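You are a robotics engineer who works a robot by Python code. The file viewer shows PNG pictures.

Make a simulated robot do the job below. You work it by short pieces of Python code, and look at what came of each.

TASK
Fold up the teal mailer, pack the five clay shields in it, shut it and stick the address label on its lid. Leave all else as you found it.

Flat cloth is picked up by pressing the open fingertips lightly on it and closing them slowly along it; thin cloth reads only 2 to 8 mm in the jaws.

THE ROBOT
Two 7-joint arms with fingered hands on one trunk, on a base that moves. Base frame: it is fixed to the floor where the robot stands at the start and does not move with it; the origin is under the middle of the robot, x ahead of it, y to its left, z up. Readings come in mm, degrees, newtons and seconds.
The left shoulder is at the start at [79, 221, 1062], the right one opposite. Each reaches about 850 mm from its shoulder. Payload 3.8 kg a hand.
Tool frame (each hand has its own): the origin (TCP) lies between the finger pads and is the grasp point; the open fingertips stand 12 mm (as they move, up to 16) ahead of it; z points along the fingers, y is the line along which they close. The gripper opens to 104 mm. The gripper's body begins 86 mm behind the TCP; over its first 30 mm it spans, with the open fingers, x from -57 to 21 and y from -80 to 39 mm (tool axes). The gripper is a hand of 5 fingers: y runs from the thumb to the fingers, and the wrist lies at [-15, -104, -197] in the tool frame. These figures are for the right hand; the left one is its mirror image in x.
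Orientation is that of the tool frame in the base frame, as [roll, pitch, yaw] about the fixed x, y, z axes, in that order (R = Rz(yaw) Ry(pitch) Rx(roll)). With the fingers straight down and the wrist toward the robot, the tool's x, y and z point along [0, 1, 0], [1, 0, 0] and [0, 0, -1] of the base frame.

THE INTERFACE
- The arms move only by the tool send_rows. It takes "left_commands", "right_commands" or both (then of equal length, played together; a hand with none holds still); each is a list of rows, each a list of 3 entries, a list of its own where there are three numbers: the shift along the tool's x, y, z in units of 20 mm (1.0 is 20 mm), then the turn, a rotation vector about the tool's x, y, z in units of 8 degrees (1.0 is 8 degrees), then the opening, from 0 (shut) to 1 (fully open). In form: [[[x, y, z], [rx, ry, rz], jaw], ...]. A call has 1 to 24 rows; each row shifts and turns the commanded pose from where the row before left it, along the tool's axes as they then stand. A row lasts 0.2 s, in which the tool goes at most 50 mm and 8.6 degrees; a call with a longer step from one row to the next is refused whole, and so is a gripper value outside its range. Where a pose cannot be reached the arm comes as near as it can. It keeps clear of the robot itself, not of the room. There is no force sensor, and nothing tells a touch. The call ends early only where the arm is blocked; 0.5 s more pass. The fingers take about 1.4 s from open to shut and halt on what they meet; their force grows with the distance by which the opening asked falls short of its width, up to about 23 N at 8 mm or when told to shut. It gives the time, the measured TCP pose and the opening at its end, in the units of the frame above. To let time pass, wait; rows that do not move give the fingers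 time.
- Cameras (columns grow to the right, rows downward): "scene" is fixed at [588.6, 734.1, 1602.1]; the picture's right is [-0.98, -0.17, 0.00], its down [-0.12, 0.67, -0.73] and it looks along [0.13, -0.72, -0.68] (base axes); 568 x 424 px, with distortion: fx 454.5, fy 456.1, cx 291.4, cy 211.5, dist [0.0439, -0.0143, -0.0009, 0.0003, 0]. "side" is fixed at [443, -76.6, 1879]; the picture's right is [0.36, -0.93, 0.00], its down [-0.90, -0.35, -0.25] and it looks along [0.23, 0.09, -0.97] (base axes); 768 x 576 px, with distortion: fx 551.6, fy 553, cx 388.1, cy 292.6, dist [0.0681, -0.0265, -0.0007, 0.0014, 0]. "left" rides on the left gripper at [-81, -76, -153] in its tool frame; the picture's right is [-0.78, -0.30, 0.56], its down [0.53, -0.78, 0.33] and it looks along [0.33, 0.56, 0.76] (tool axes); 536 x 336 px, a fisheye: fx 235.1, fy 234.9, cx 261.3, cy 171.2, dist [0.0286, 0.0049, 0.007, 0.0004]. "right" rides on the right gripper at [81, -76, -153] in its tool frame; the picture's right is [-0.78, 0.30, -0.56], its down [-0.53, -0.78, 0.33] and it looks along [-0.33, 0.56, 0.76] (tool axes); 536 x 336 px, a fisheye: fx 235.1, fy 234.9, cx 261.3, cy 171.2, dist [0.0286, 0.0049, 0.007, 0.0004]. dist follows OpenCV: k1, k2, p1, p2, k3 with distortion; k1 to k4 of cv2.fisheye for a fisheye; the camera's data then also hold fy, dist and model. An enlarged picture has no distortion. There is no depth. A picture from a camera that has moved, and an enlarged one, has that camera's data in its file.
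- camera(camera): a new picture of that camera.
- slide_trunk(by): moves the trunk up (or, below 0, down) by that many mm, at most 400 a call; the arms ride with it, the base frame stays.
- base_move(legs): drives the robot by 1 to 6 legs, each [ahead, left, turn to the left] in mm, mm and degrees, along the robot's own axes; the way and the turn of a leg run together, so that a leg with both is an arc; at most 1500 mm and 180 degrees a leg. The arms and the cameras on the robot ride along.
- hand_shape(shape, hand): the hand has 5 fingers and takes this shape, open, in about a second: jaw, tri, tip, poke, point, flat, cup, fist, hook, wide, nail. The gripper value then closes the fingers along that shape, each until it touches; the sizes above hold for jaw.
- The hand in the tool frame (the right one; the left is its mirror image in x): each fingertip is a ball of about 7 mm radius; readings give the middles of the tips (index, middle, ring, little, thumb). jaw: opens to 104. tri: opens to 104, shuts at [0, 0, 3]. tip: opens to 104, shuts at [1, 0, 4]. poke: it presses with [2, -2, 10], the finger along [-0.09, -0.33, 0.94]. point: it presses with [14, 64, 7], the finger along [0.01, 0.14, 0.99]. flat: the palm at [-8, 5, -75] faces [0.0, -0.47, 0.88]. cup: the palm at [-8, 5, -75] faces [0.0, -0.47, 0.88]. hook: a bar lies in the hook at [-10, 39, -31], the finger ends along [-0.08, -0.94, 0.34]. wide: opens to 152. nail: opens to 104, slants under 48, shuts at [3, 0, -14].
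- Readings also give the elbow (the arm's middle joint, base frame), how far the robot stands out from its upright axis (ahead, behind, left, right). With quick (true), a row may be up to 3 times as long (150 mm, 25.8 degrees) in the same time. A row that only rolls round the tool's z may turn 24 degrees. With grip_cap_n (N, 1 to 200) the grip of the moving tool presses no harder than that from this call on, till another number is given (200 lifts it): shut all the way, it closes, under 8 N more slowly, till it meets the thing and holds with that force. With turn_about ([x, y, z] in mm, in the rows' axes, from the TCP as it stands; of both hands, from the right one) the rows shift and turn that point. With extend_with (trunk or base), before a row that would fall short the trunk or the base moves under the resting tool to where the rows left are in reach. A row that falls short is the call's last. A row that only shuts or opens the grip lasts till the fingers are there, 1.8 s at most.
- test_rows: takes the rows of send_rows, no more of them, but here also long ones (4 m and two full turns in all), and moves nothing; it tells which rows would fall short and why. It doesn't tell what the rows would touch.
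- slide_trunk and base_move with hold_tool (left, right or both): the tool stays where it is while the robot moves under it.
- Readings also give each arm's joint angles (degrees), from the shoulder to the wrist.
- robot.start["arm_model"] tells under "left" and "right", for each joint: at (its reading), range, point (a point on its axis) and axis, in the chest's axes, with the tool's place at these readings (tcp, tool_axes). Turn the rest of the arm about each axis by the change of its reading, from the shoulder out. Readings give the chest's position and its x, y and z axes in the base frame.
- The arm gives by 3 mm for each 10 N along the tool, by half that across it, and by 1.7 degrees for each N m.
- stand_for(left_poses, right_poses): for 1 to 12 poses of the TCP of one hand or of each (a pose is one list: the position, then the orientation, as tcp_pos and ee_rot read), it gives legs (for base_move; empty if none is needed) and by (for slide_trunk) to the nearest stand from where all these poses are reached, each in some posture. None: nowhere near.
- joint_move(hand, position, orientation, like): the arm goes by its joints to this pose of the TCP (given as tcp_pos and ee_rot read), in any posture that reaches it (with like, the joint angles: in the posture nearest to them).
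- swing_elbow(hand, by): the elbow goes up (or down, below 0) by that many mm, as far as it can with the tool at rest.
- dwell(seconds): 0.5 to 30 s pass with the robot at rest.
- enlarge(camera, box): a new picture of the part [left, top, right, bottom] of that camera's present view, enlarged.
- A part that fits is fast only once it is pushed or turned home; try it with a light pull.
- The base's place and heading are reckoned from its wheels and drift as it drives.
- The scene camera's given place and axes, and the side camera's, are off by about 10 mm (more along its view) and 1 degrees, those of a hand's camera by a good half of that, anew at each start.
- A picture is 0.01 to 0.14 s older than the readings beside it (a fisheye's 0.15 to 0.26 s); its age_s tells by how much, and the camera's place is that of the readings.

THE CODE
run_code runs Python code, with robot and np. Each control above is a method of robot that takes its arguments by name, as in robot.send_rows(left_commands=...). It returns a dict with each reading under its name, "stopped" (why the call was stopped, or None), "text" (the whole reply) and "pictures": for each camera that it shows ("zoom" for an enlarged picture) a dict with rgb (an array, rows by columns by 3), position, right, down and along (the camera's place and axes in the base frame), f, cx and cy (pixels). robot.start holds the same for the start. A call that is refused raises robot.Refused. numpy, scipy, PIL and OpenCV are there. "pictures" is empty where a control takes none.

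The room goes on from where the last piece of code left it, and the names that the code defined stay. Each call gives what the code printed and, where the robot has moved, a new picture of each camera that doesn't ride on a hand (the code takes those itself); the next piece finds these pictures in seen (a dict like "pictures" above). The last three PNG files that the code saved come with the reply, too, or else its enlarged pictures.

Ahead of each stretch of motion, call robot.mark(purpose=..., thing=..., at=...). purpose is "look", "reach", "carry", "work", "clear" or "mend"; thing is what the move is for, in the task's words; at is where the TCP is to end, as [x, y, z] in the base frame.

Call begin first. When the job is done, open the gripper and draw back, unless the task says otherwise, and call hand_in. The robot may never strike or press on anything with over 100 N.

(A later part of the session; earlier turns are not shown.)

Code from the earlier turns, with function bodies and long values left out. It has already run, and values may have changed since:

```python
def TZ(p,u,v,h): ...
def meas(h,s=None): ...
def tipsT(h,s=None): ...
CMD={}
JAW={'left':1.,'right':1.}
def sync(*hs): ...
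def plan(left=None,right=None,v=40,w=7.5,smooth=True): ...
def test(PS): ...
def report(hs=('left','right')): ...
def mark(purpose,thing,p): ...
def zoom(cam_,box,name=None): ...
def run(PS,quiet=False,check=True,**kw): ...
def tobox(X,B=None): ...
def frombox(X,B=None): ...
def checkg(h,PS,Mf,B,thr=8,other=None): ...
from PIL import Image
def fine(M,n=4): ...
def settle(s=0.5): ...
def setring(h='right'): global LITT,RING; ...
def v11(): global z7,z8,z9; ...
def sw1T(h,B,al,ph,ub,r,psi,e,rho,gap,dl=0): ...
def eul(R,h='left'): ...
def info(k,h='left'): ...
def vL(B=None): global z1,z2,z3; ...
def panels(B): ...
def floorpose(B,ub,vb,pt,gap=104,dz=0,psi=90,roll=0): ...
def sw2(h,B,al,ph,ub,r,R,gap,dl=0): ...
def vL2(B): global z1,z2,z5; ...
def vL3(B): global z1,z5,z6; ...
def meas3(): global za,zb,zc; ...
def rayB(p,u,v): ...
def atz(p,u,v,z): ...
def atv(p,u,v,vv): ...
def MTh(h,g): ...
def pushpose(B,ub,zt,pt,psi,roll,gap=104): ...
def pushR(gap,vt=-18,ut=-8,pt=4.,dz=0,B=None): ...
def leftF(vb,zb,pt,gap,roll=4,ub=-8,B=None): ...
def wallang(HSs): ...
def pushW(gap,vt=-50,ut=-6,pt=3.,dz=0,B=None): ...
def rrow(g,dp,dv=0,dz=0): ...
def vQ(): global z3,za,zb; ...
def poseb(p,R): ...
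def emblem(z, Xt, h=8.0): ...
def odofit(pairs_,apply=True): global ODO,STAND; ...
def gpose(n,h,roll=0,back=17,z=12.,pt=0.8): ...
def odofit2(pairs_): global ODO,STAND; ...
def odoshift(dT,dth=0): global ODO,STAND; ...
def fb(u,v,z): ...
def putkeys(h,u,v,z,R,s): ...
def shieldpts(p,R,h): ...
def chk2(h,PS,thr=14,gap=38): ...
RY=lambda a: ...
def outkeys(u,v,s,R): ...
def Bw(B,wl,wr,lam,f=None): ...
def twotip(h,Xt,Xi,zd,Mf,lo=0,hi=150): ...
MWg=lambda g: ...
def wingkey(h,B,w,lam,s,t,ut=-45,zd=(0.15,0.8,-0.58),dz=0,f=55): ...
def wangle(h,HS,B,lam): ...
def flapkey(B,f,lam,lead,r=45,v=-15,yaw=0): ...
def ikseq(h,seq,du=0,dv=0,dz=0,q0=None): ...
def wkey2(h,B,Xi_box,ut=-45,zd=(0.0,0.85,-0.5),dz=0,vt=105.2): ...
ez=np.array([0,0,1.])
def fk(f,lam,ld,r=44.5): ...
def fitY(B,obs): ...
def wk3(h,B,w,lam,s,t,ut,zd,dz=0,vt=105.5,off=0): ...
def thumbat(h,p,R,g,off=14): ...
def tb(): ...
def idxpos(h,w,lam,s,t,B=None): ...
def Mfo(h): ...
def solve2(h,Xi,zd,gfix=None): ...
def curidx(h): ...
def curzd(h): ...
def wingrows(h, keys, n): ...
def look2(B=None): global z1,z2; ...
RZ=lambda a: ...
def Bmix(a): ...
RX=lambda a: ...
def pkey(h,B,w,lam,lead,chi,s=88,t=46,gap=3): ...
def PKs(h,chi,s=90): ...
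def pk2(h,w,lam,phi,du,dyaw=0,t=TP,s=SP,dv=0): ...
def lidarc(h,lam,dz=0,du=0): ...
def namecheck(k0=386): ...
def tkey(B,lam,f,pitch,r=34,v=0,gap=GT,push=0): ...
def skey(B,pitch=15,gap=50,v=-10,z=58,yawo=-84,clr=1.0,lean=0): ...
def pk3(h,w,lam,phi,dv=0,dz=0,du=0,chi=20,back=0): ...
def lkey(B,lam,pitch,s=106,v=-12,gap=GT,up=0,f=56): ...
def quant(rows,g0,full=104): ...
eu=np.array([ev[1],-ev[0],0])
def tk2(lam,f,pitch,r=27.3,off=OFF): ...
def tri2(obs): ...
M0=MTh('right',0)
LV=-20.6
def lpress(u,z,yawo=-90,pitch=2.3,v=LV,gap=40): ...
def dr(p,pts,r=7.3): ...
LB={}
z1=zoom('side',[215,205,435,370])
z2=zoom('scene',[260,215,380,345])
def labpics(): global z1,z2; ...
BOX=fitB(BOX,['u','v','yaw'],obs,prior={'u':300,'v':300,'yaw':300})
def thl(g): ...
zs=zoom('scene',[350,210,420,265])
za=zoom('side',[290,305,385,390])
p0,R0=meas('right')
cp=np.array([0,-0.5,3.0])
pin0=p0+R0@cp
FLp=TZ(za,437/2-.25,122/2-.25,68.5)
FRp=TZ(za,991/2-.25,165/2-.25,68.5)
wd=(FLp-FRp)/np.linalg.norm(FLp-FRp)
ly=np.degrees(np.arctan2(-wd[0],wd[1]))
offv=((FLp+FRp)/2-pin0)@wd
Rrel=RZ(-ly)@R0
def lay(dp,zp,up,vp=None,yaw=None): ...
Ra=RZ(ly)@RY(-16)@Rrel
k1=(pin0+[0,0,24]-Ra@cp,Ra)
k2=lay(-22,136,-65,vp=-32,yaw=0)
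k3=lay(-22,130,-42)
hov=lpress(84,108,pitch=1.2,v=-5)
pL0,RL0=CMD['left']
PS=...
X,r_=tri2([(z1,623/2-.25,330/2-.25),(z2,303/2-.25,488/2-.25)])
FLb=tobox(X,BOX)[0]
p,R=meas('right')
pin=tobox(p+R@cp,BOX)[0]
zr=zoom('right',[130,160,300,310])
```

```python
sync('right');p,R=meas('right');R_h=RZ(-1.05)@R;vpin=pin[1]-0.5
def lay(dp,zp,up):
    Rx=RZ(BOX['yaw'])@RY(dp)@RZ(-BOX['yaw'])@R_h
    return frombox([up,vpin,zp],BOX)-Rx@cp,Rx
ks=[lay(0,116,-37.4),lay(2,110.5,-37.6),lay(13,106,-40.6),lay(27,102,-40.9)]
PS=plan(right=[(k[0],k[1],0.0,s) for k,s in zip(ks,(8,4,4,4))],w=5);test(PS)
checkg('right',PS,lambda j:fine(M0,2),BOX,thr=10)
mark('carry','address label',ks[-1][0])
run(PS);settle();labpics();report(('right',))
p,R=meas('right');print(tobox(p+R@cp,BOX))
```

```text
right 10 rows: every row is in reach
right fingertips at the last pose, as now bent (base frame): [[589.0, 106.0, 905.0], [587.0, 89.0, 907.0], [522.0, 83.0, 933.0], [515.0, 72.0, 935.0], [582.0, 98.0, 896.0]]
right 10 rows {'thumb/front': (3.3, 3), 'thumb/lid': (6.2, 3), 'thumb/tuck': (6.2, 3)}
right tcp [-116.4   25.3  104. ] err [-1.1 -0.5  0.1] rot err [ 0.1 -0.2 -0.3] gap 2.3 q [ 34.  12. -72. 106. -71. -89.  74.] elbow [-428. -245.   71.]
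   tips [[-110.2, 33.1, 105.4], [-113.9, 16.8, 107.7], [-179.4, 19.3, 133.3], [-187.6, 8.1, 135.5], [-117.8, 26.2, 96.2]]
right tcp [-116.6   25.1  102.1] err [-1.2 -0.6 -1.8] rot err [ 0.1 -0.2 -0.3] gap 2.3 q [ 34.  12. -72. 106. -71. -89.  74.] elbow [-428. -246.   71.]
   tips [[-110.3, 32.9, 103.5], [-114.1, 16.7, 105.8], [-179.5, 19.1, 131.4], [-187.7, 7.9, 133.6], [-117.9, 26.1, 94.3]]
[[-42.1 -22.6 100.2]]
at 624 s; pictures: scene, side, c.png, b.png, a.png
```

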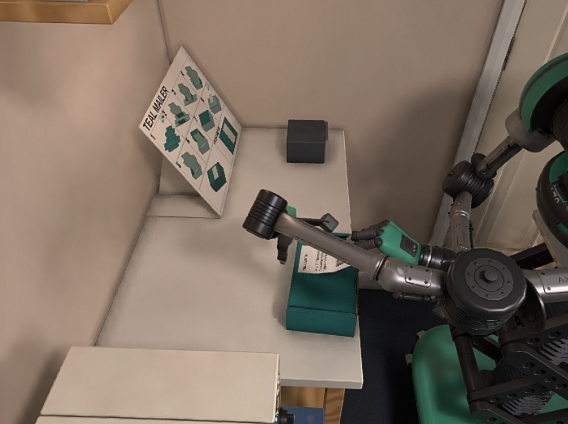

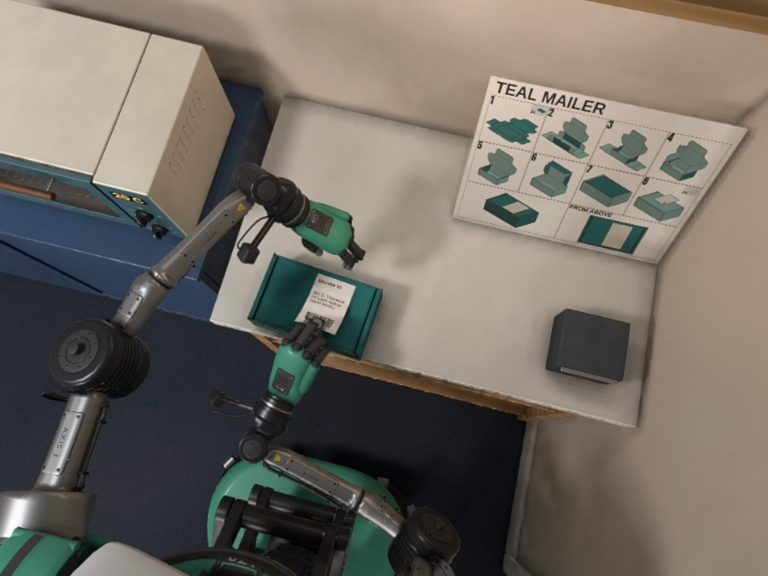

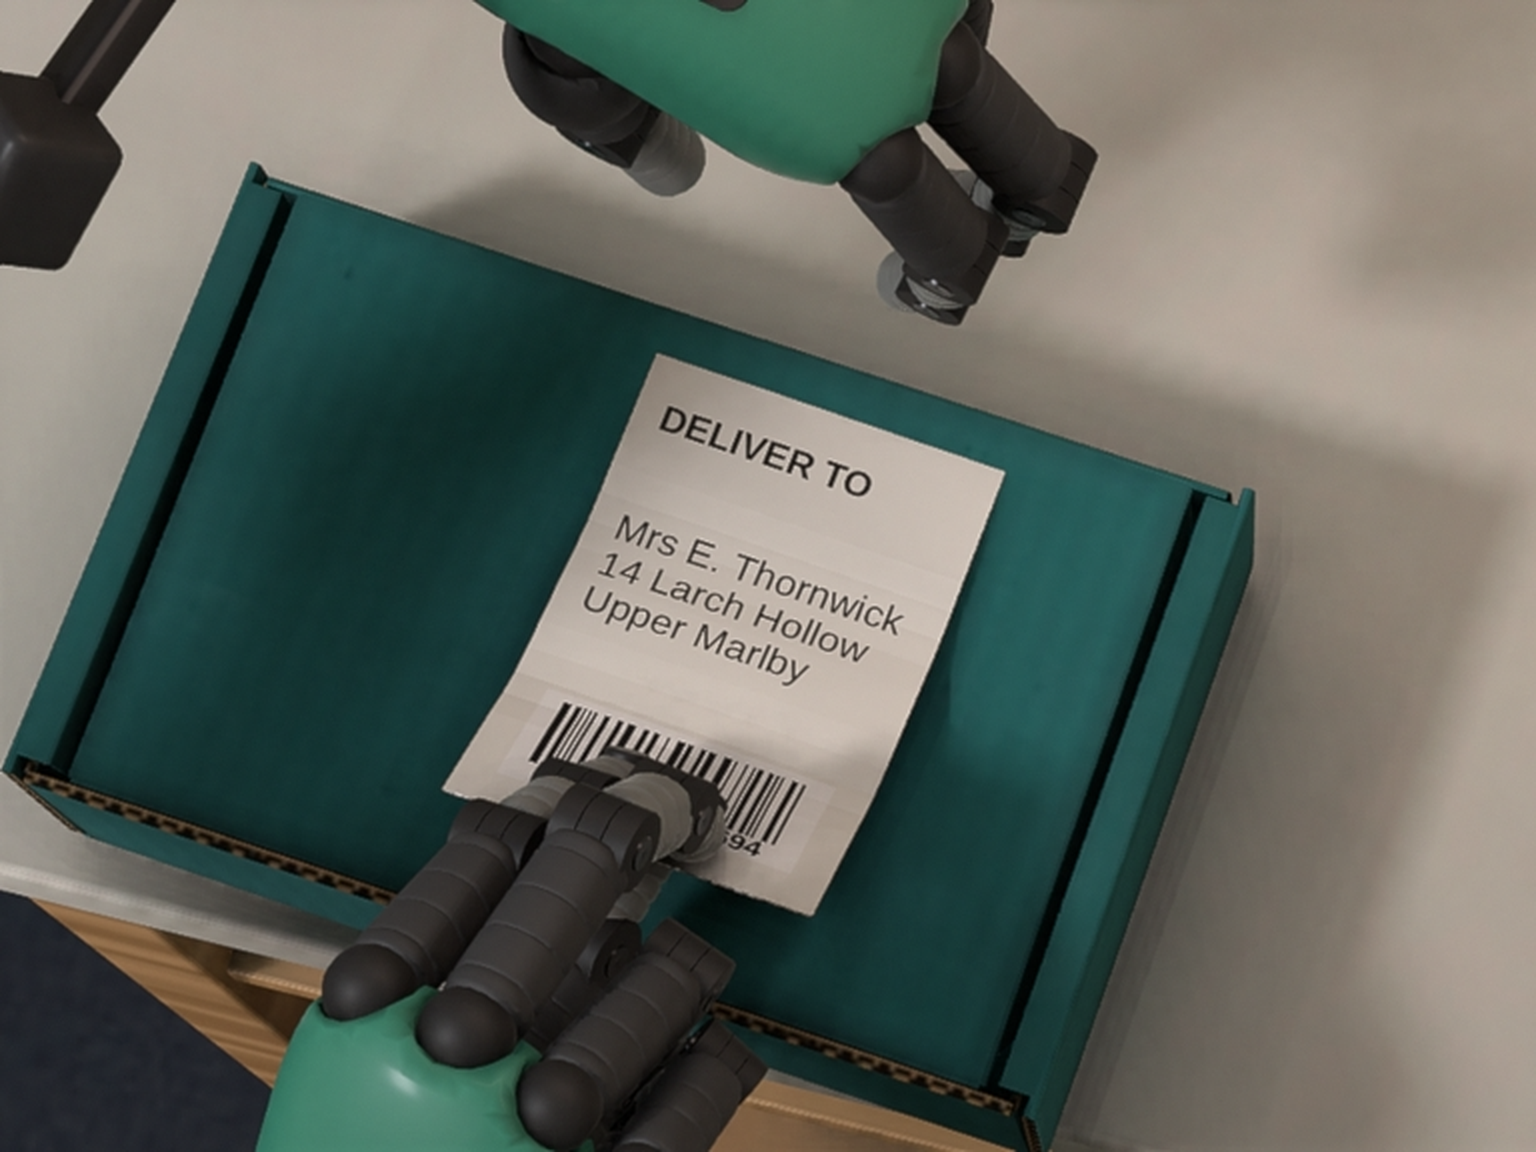

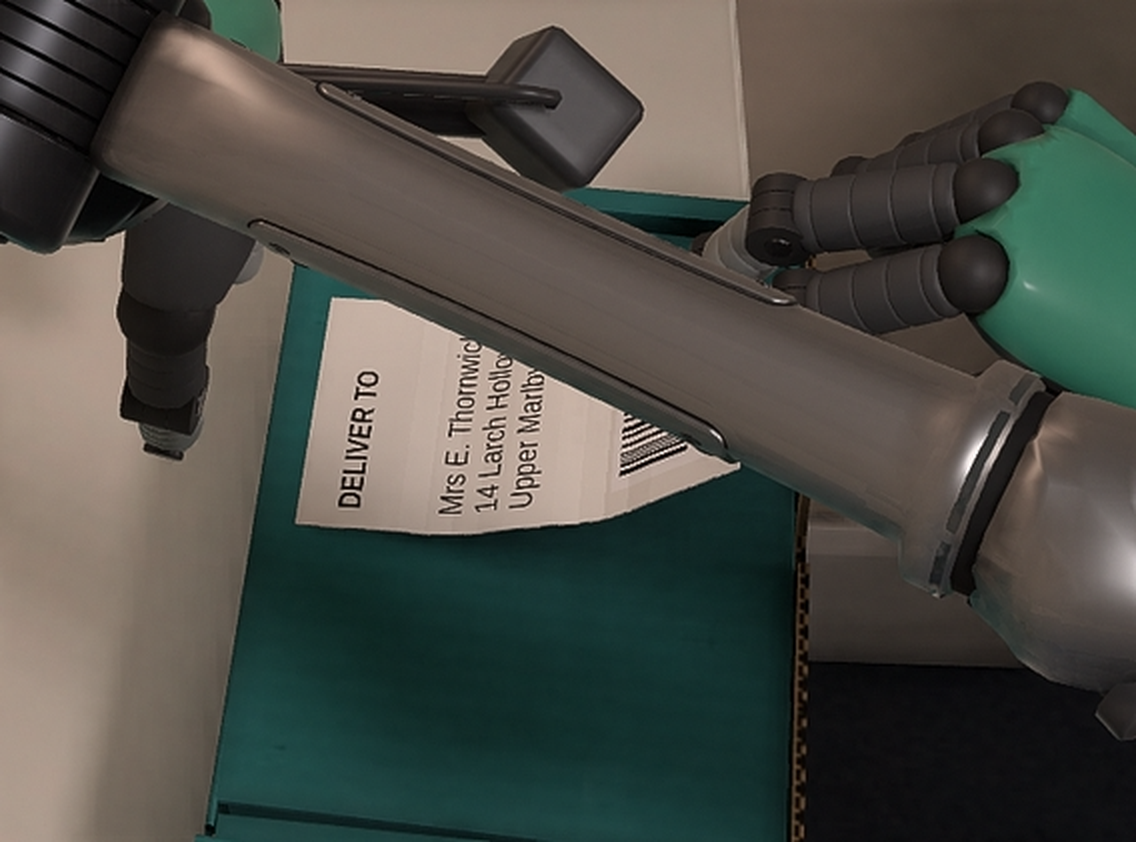

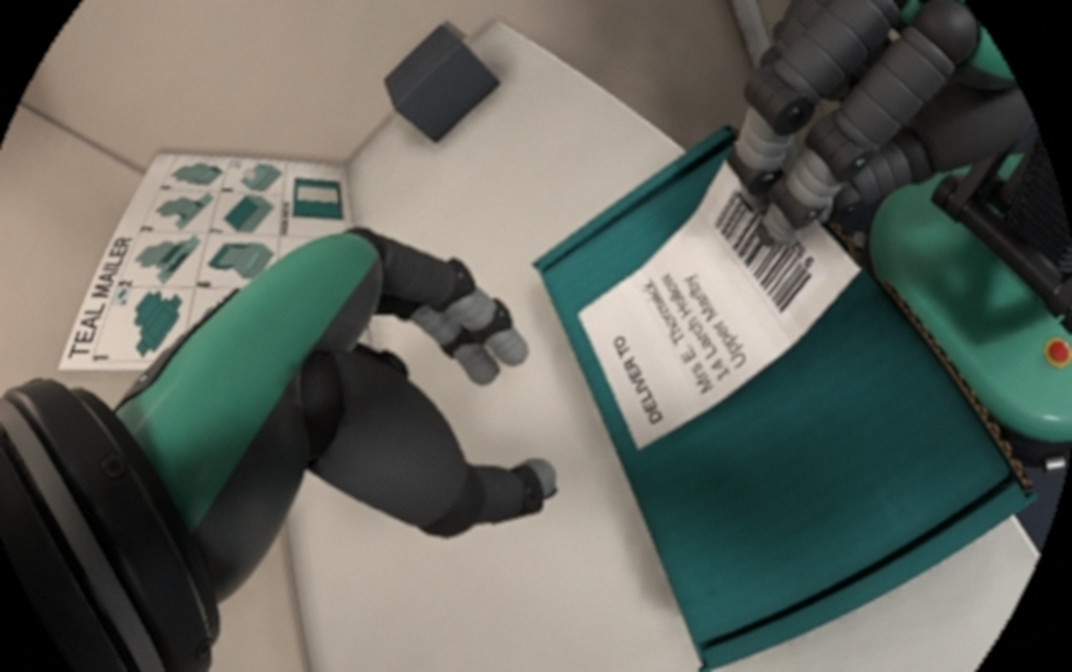

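```python
for k,(a_,b_) in {'FL':((657,353),(296,523)),'FR':((1004,471),(331,297))}.items():
    X,r_=tri2([(z1,a_[0]/2-.25,a_[1]/2-.25),(z2,b_[0]/2-.25,b_[1]/2-.25)]);LB[k]=X;print(k,tobox(X,BOX).round(1),tobox(TZ(z1,a_[0]/2-.25,a_[1]/2-.25,69.3),BOX).round(1),r_)
for k,a_ in {'backL':(293,198),'backR':(1192,490)}.items():
    X=TZ(z1,a_[0]/2-.25,a_[1]/2-.25,69);print(k,tobox(X,BOX).round(1))
zr=zoom('right',[130,160,300,310]);Image.fromarray(zr['rgb']).resize((zr['rgb'].shape[1]*2,zr['rgb'].shape[0]*2),Image.LANCZOS).save('b.png')
```

```text
FL [[55.6 15.2 71. ]] [[56.1 15.6 69.3]] [0.0, 0.0]
FR [[ 55.  -60.5  70.9]] [[ 55.2 -60.3  69.3]] [0.2, 0.2]
backL [[63.4 98.5 69. ]]
backR [[ 63.7 -98.   69. ]]
at 624 s; pictures: b.png
```

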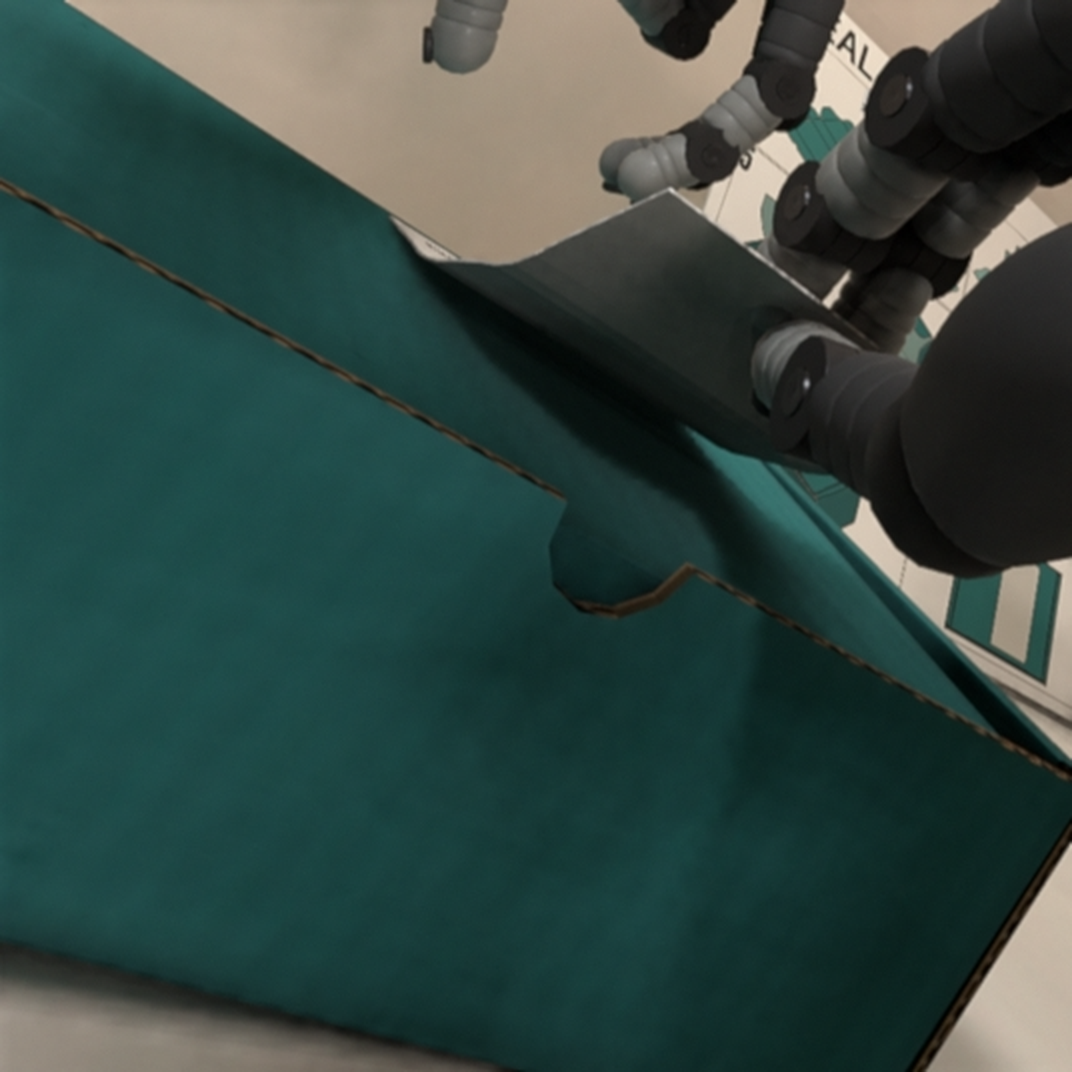

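```python
sync('left');LVa=-21.0
a=lpress(44,90,pitch=1.2,v=LVa);b=lpress(40,71,pitch=1.2,v=LVa)
p0,R0=CMD['right'];pn=p0+RZ(BOX['yaw'])@np.array([2.0,1.5,0.5])
PS=plan(left=[(a[0],a[1],JAW['left'],16),(b[0],b[1],JAW['left'],8)],right=[(pn,R0,0.0,1.0),(pn+[0,0,.1],R0,0.0,0.05)]);test(PS)
mark('work','address label',b[0])
run(PS);
log=[]
for it in range(3):
    z0=meas('left')[0][2];tz=tipsT('left')[[0,1,4],2]
    d=max(tz.min()-78.5,0)+3.0 if it==0 else 3.0
    p,R=CMD['left'];n=int(np.ceil(d/3))
    run({'left':[(p-d*ez*(i+1)/n,R,JAW['left']) for i in range(n)]},quiet=True,grip_cap_n=200)
    z1_=meas('left')[0][2];log.append((round(d,1),round(z0-z1_,1),tipsT('left')[[0,1,4],2].round(1).tolist()));print(log[-1])
    if sum(a_-b_ for a_,b_,_ in log)>3.2: break
report();labpics()
```

```text
left 7 rows: every row is in reach
left fingertips at the last pose, as now bent (base frame): [[659.0, 73.0, 877.0], [676.0, 74.0, 877.0], [691.0, 110.0, 936.0], [702.0, 112.0, 942.0], [665.0, 128.0, 877.0]]
right 7 rows: every row is in reach
right fingertips at the last pose, as now bent (base frame): [[591.0, 107.0, 905.0], [589.0, 90.0, 908.0], [524.0, 84.0, 934.0], [517.0, 73.0, 935.0], [584.0, 99.0, 897.0]]
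left tcp [-33.7  18.2  82.7] err [-1.2 -0.7  1. ] rot err [-0.3  0.  -0. ] gap 40.8 q [ 86.  22. -76.  64. -72.  71. 120.] elbow [-280.  315.  271.]
   tips [[-43.6, -8.2, 79.2], [-27.6, -9.5, 79.0], [-8.1, 24.2, 138.4], [3.3, 25.6, 144.6], [-30.8, 46.5, 79.1]]
right tcp [-113.    25.4  104.2] err [ 0.2 -1.7 -0.3] rot err [ 0.1 -0.2 -0.3] gap 2.3 q [ 34.  12. -72. 105. -71. -88.  74.] elbow [-424. -246.   73.]
   tips [[-106.6, 32.1, 105.9], [-110.5, 16.9, 107.9], [-176.0, 19.3, 133.5], [-184.2, 8.1, 135.7], [-115.3, 25.8, 97.5]]
(np.float64(3.5), np.float64(0.3), [78.8, 78.6, 78.9])
(3.0, np.float64(0.7), [77.9, 78.7, 78.3])
left tcp [-33.9  18.7  81.7] err [-1.4 -0.2  6.5] rot err [ 0.2 -0.2 -0.1] gap 41.4 q [ 86.  22. -76.  64. -73.  71. 120.] elbow [-280.  315.  270.]
   tips [[-43.8, -7.6, 77.9], [-28.2, -10.1, 78.7], [-8.6, 24.2, 137.6], [2.8, 25.5, 143.9], [-31.0, 47.1, 78.3]]
right tcp [-113.4   25.4  104.3] err [-0.2 -1.7 -0.2] rot err [ 0.1 -0.4 -0.2] gap 2.3 q [ 34.  12. -72. 105. -71. -88.  74.] elbow [-424. -246.   73.]
   tips [[-107.0, 32.1, 106.0], [-110.9, 17.0, 108.0], [-176.5, 19.4, 133.4], [-184.7, 8.2, 135.6], [-115.7, 25.9, 97.6]]
at 628 s; pictures: scene, side, c.png, b.png, a.png
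```

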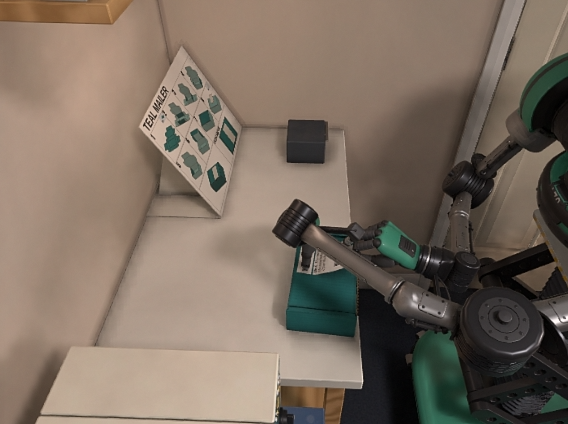

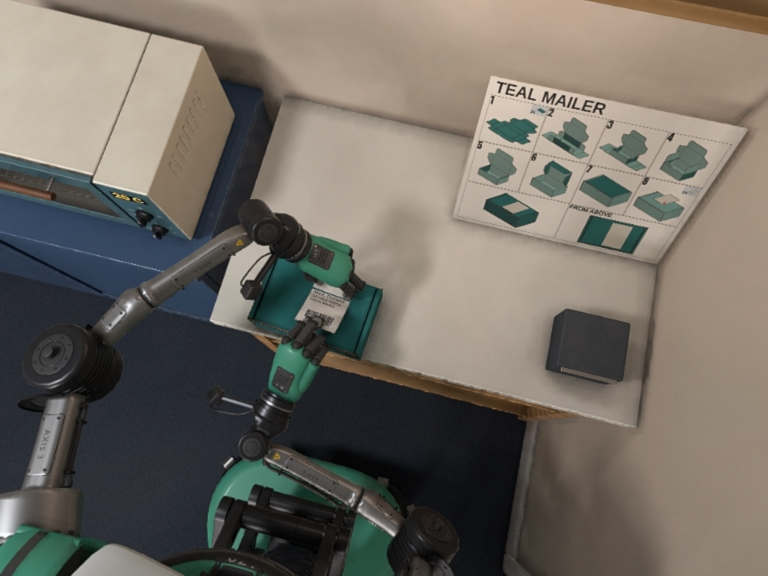

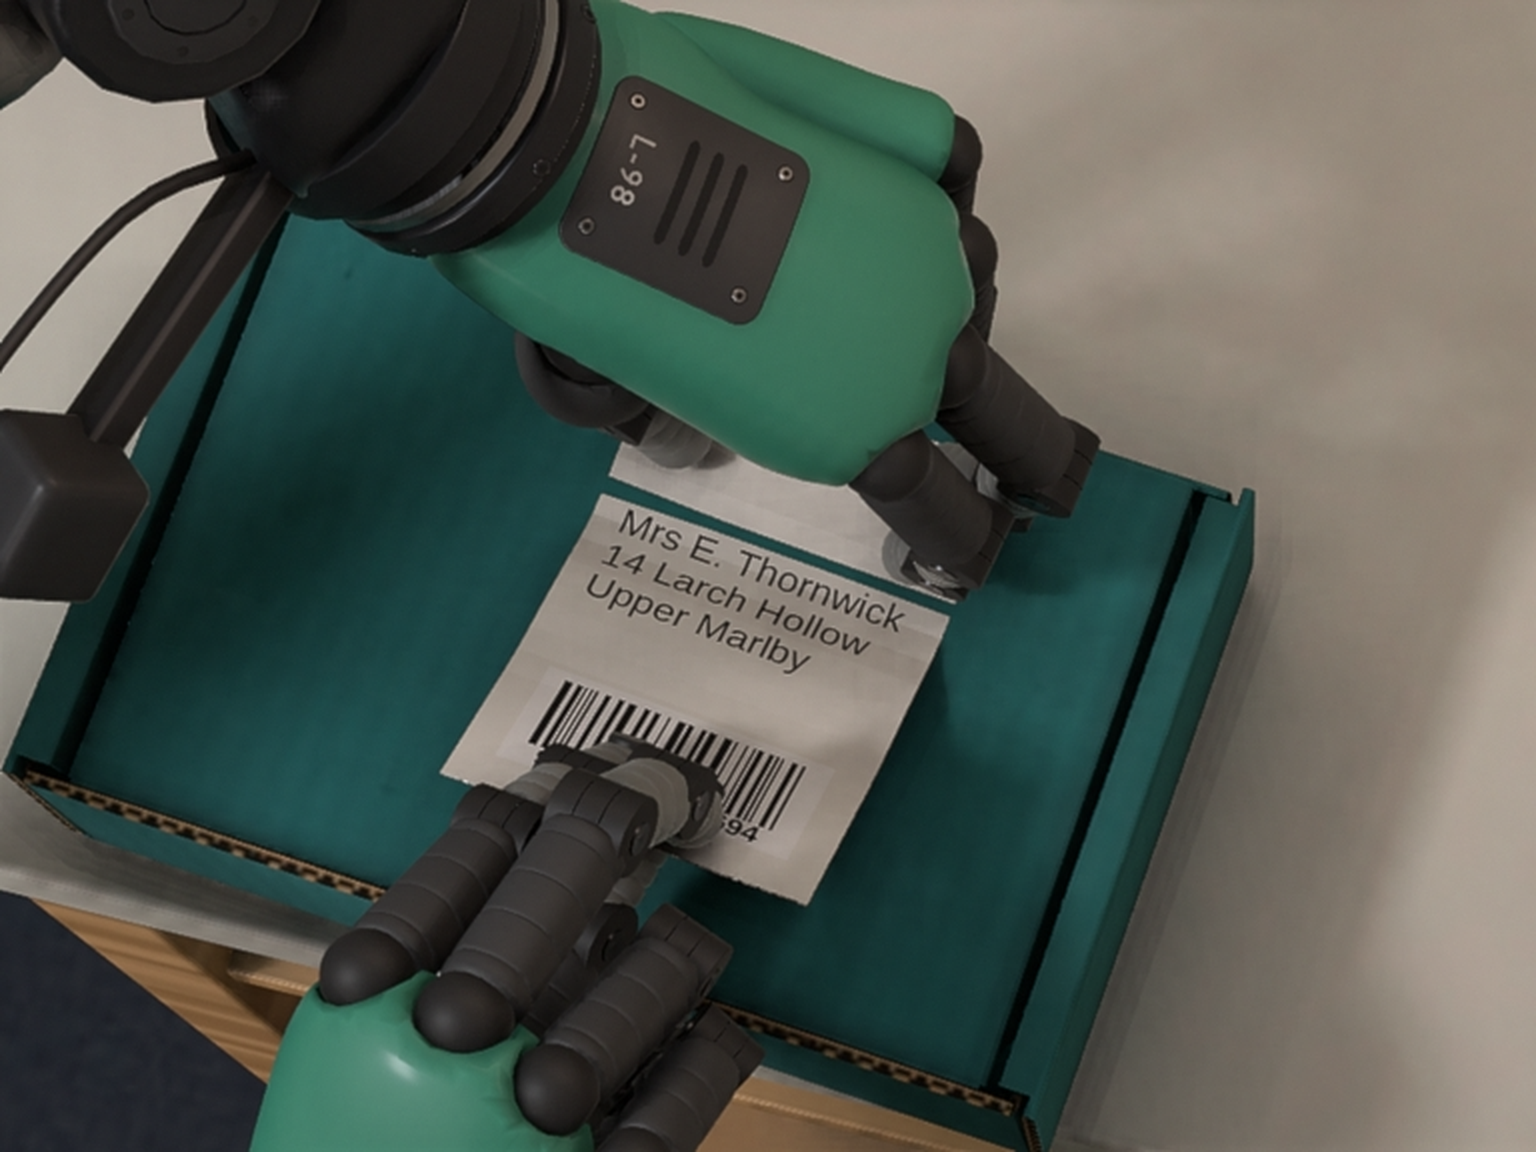

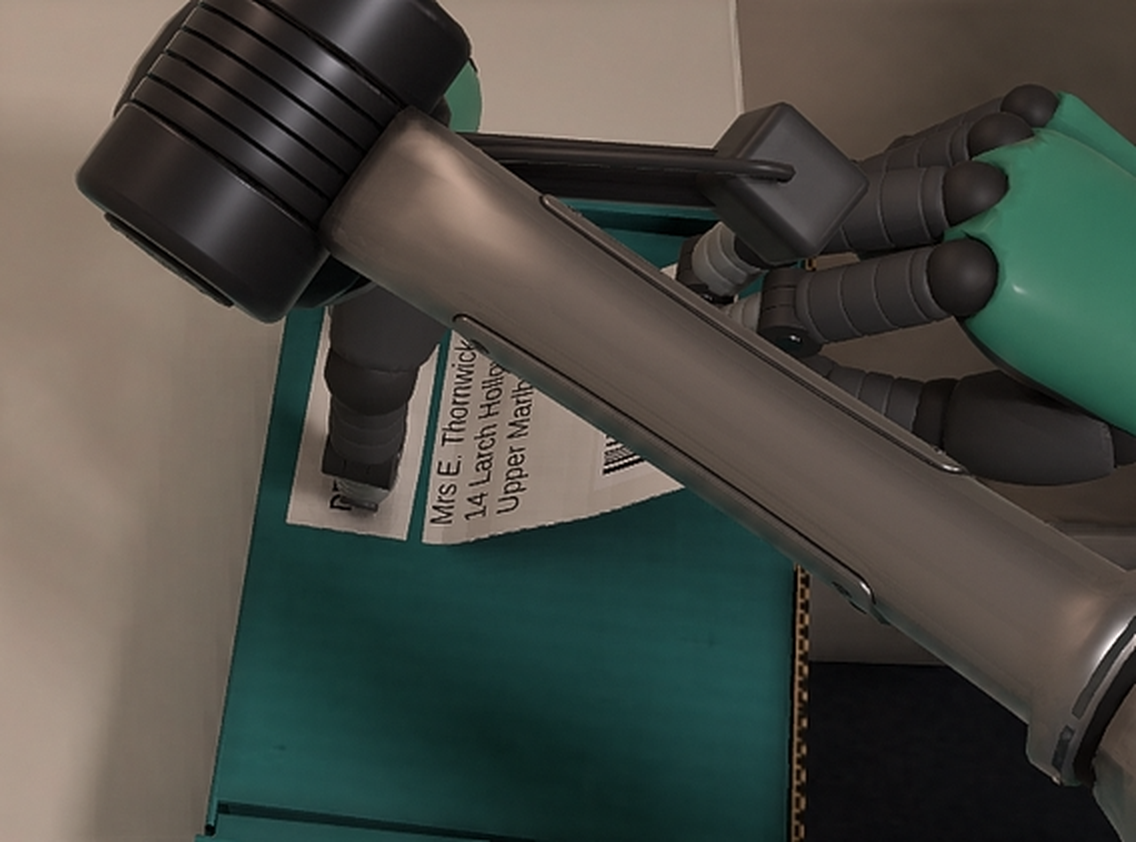

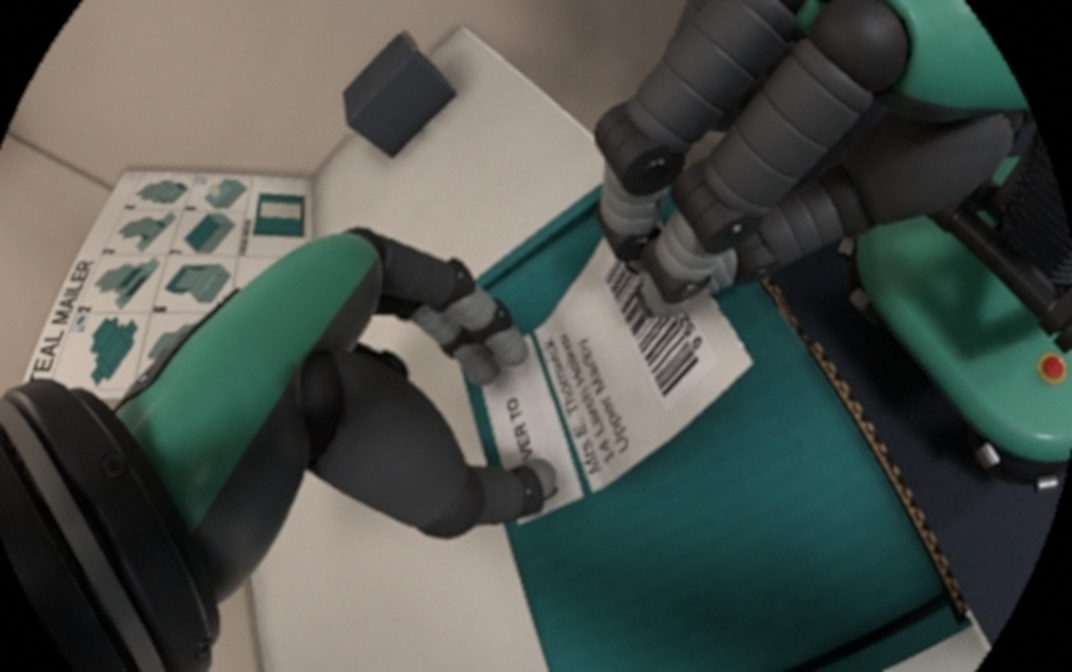

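```python
p0,R0=CMD['right'];ty=R0[:,1]
rows=[(p0+ty*3.5,R0,8/104),(p0+ty*7,R0,16/104),(p0+ty*10.5,R0,24/104),(p0+ty*10.5,R0,24/104)]
PS={'right':rows};checkg('right',PS,lambda j:fine(MTh('right',j*104),2),BOX,thr=12)
mark('clear','address label',rows[-1][0])
run(PS);report(('left',));labpics()
zr=zoom('right',[130,160,300,310]);Image.fromarray(zr['rgb']).resize((zr['rgb'].shape[1]*2,zr['rgb'].shape[0]*2),Image.LANCZOS).save('b.png')
```

```text
right 4 rows {'thumb/front': (9.7, 0), 'thumb/lid': (11.6, 0), 'thumb/tuck': (11.7, 0)}
right tcp [-108.1   25.2  115. ] err [ 0.1 -1.3  1.3] rot err [ 0.1 -0.4 -0.3] gap 28.8 q [ 34.  12. -71. 106. -70. -88.  73.] elbow [-428. -243.   72.]
   tips [[-93.8, 31.6, 129.5], [-98.5, 15.1, 130.3], [-163.6, 16.4, 136.3], [-173.5, 7.8, 140.4], [-116.8, 25.0, 92.9]]
left tcp [-34.   18.8  81.7] err [-1.5 -0.   6.5] rot err [ 0.2 -0.3 -0.1] gap 40.5 q [ 86.  22. -76.  64. -73.  71. 120.] elbow [-279.  313.  273.]
   tips [[-43.9, -7.5, 77.9], [-26.9, -9.5, 78.1], [-8.7, 24.3, 137.6], [2.6, 25.7, 143.9], [-31.1, 47.2, 78.3]]
at 631 s; pictures: scene, side, c.png, a.png, b.png
```

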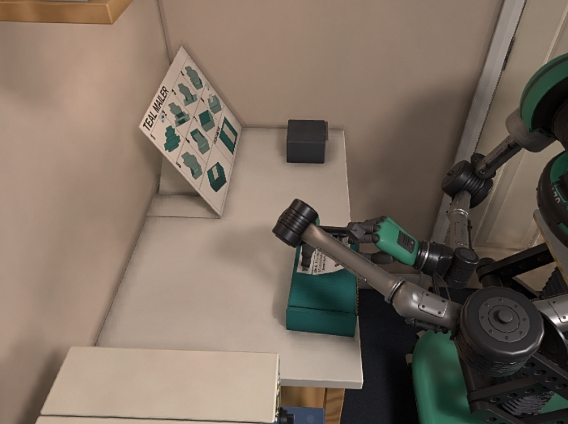

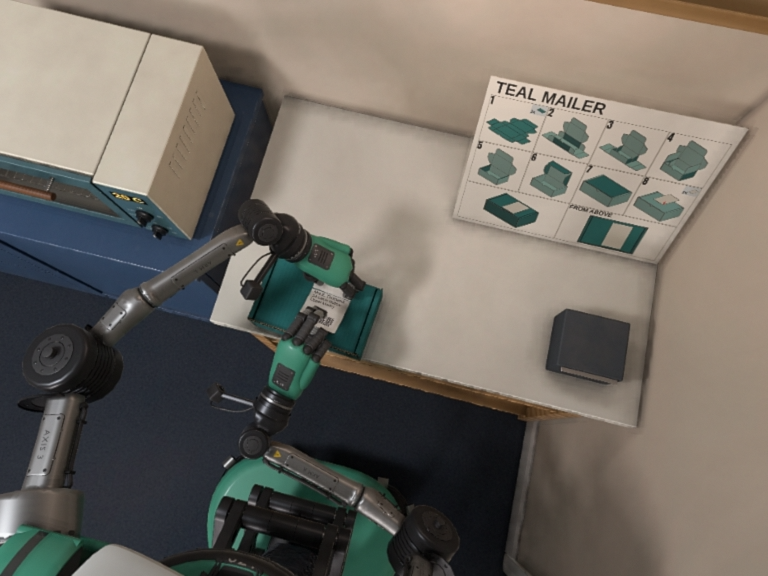

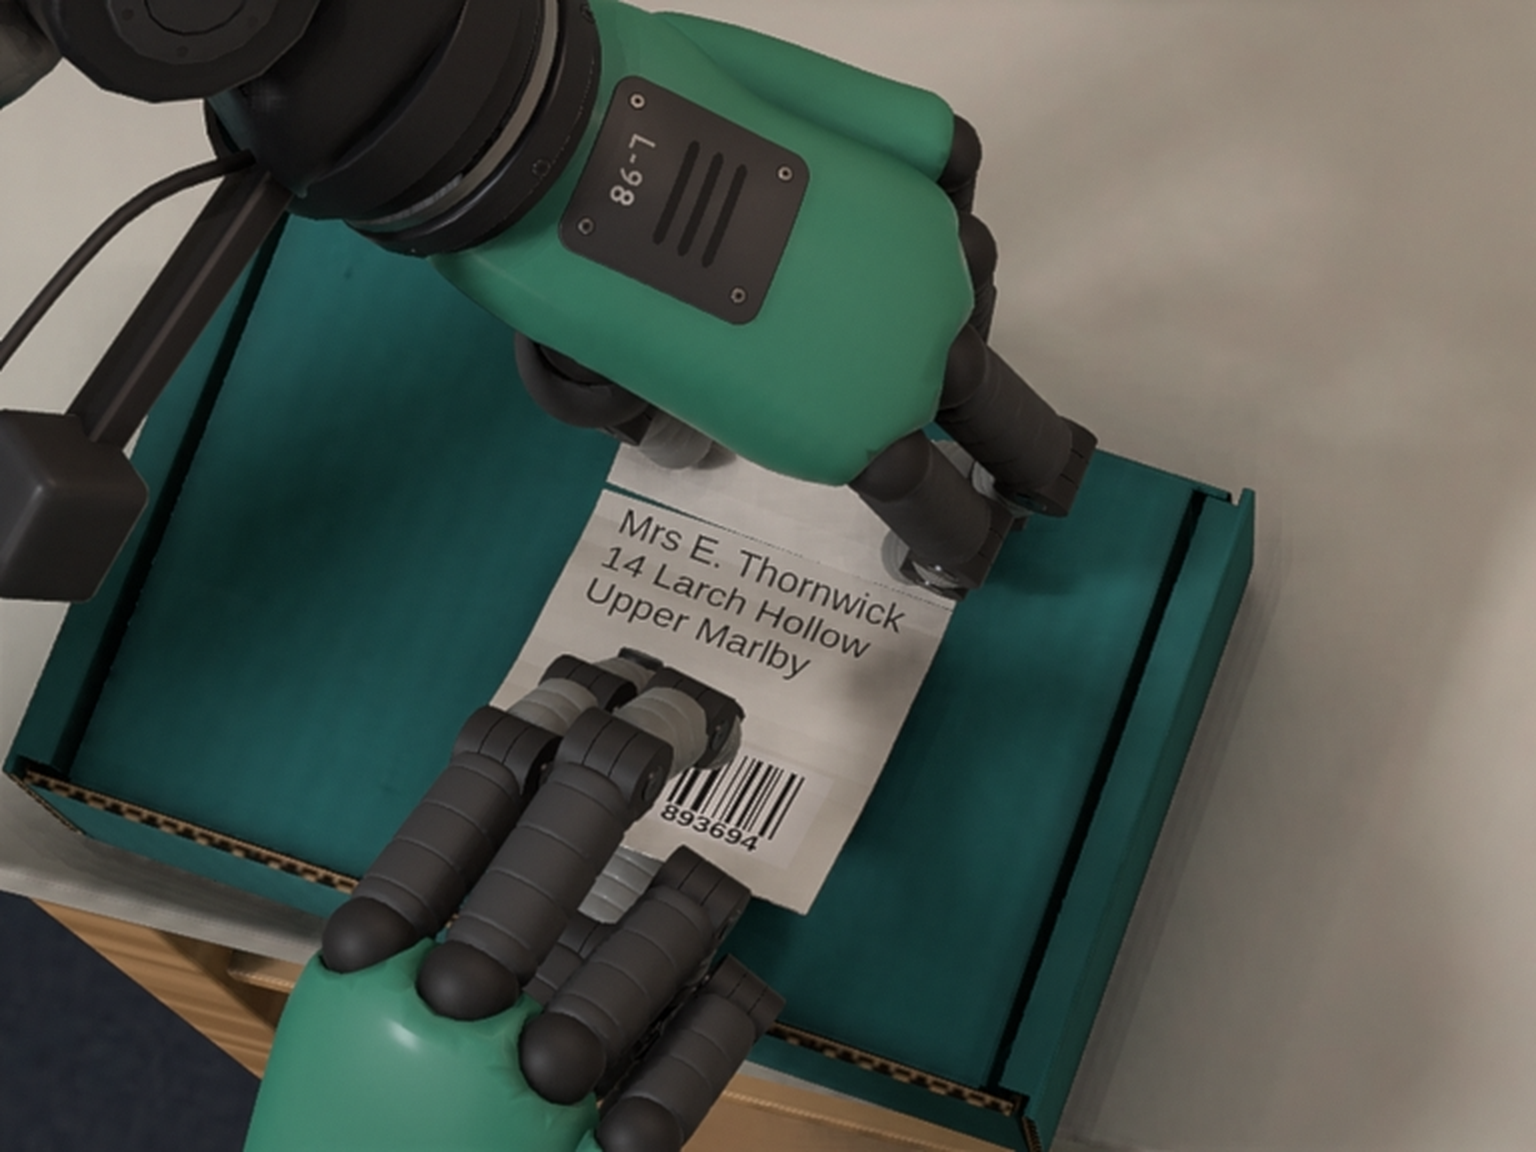

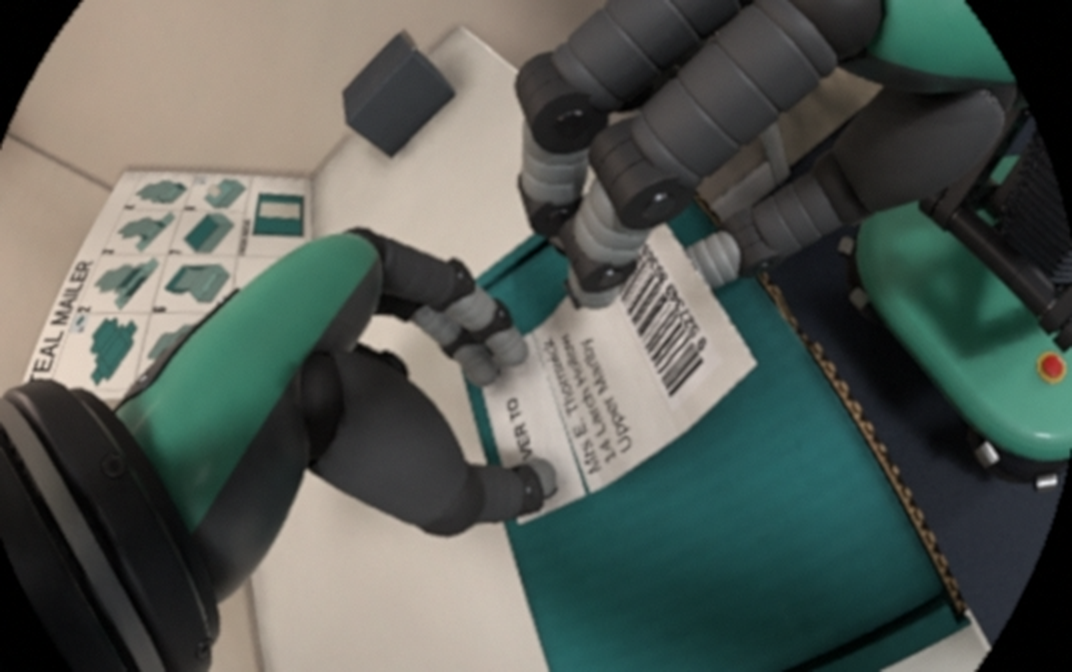

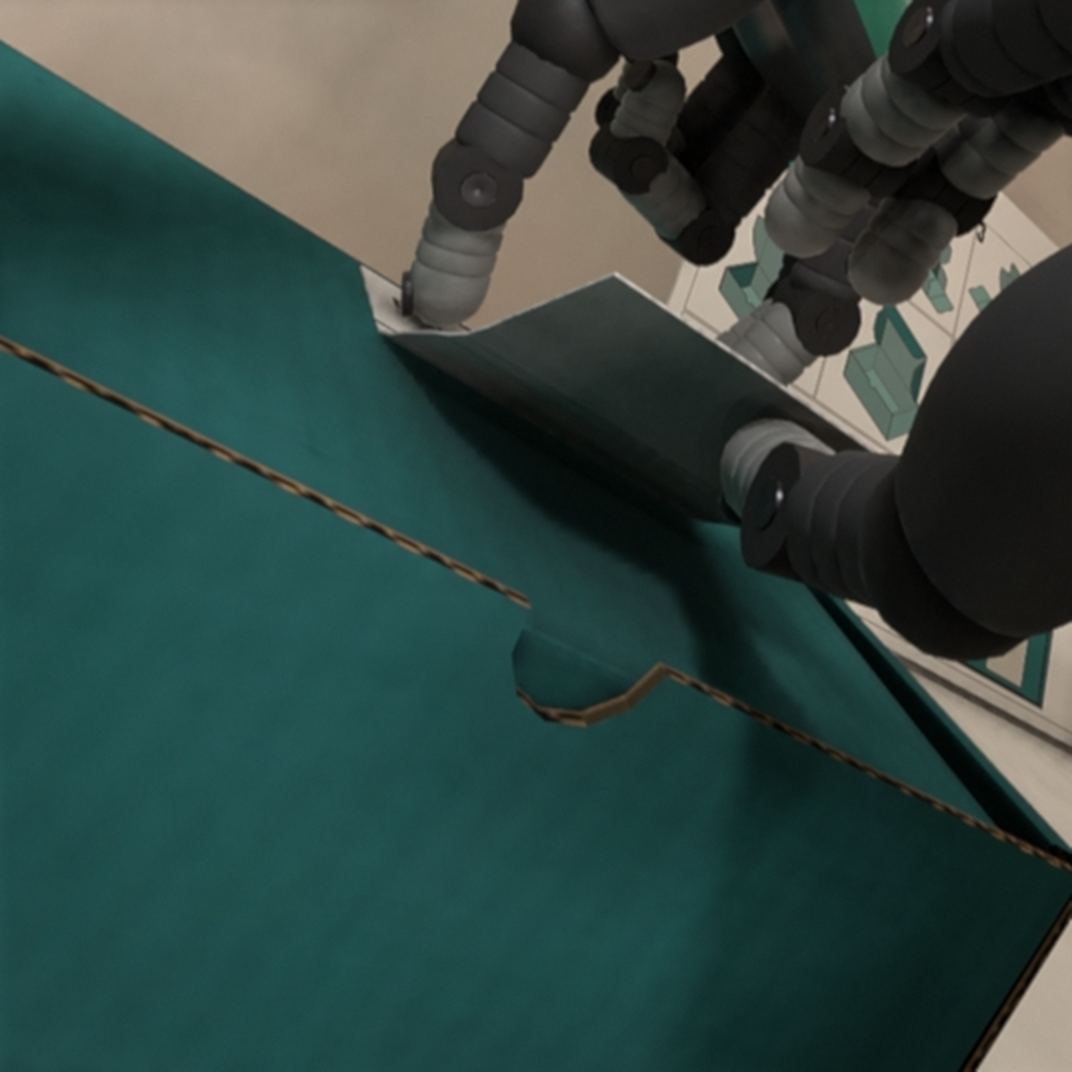

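```python
p0,R0=CMD['right'];back=-(RZ(BOX['yaw'])@eu)
rows=[(p0+d*back+0.08*d*ez,R0,JAW['right']) for d in (3,8,14,20,24)]
mark('clear','address label',rows[-1][0])
run({'right':rows});report(('left',));labpics()
zr=zoom('right',[130,160,300,310]);Image.fromarray(zr['rgb']).resize((zr['rgb'].shape[1]*2,zr['rgb'].shape[0]*2),Image.LANCZOS).save('b.png')
```

```text
right tcp [-132.    27.6  115.2] err [ 0.1 -1.3 -0.4] rot err [ 0.1 -0.4 -0.2] gap 26.8 q [ 33.  12. -73. 109. -72. -90.  72.] elbow [-431. -245.   67.]
   tips [[-117.7, 33.9, 129.7], [-122.4, 17.5, 130.5], [-187.5, 18.6, 136.5], [-197.6, 9.9, 139.0], [-138.6, 28.3, 96.2]]
left tcp [-34.1  18.5  81.8] err [-1.7 -0.3  6.6] rot err [ 0.2 -0.3 -0.1] gap 41.2 q [ 86.  22. -76.  64. -73.  71. 120.] elbow [-279.  313.  273.]
   tips [[-44.0, -7.8, 78.0], [-27.5, -9.5, 78.5], [-8.9, 24.0, 137.7], [2.4, 25.4, 144.0], [-31.2, 46.9, 78.4]]
at 632 s; pictures: scene, side, c.png, a.png, b.png
```

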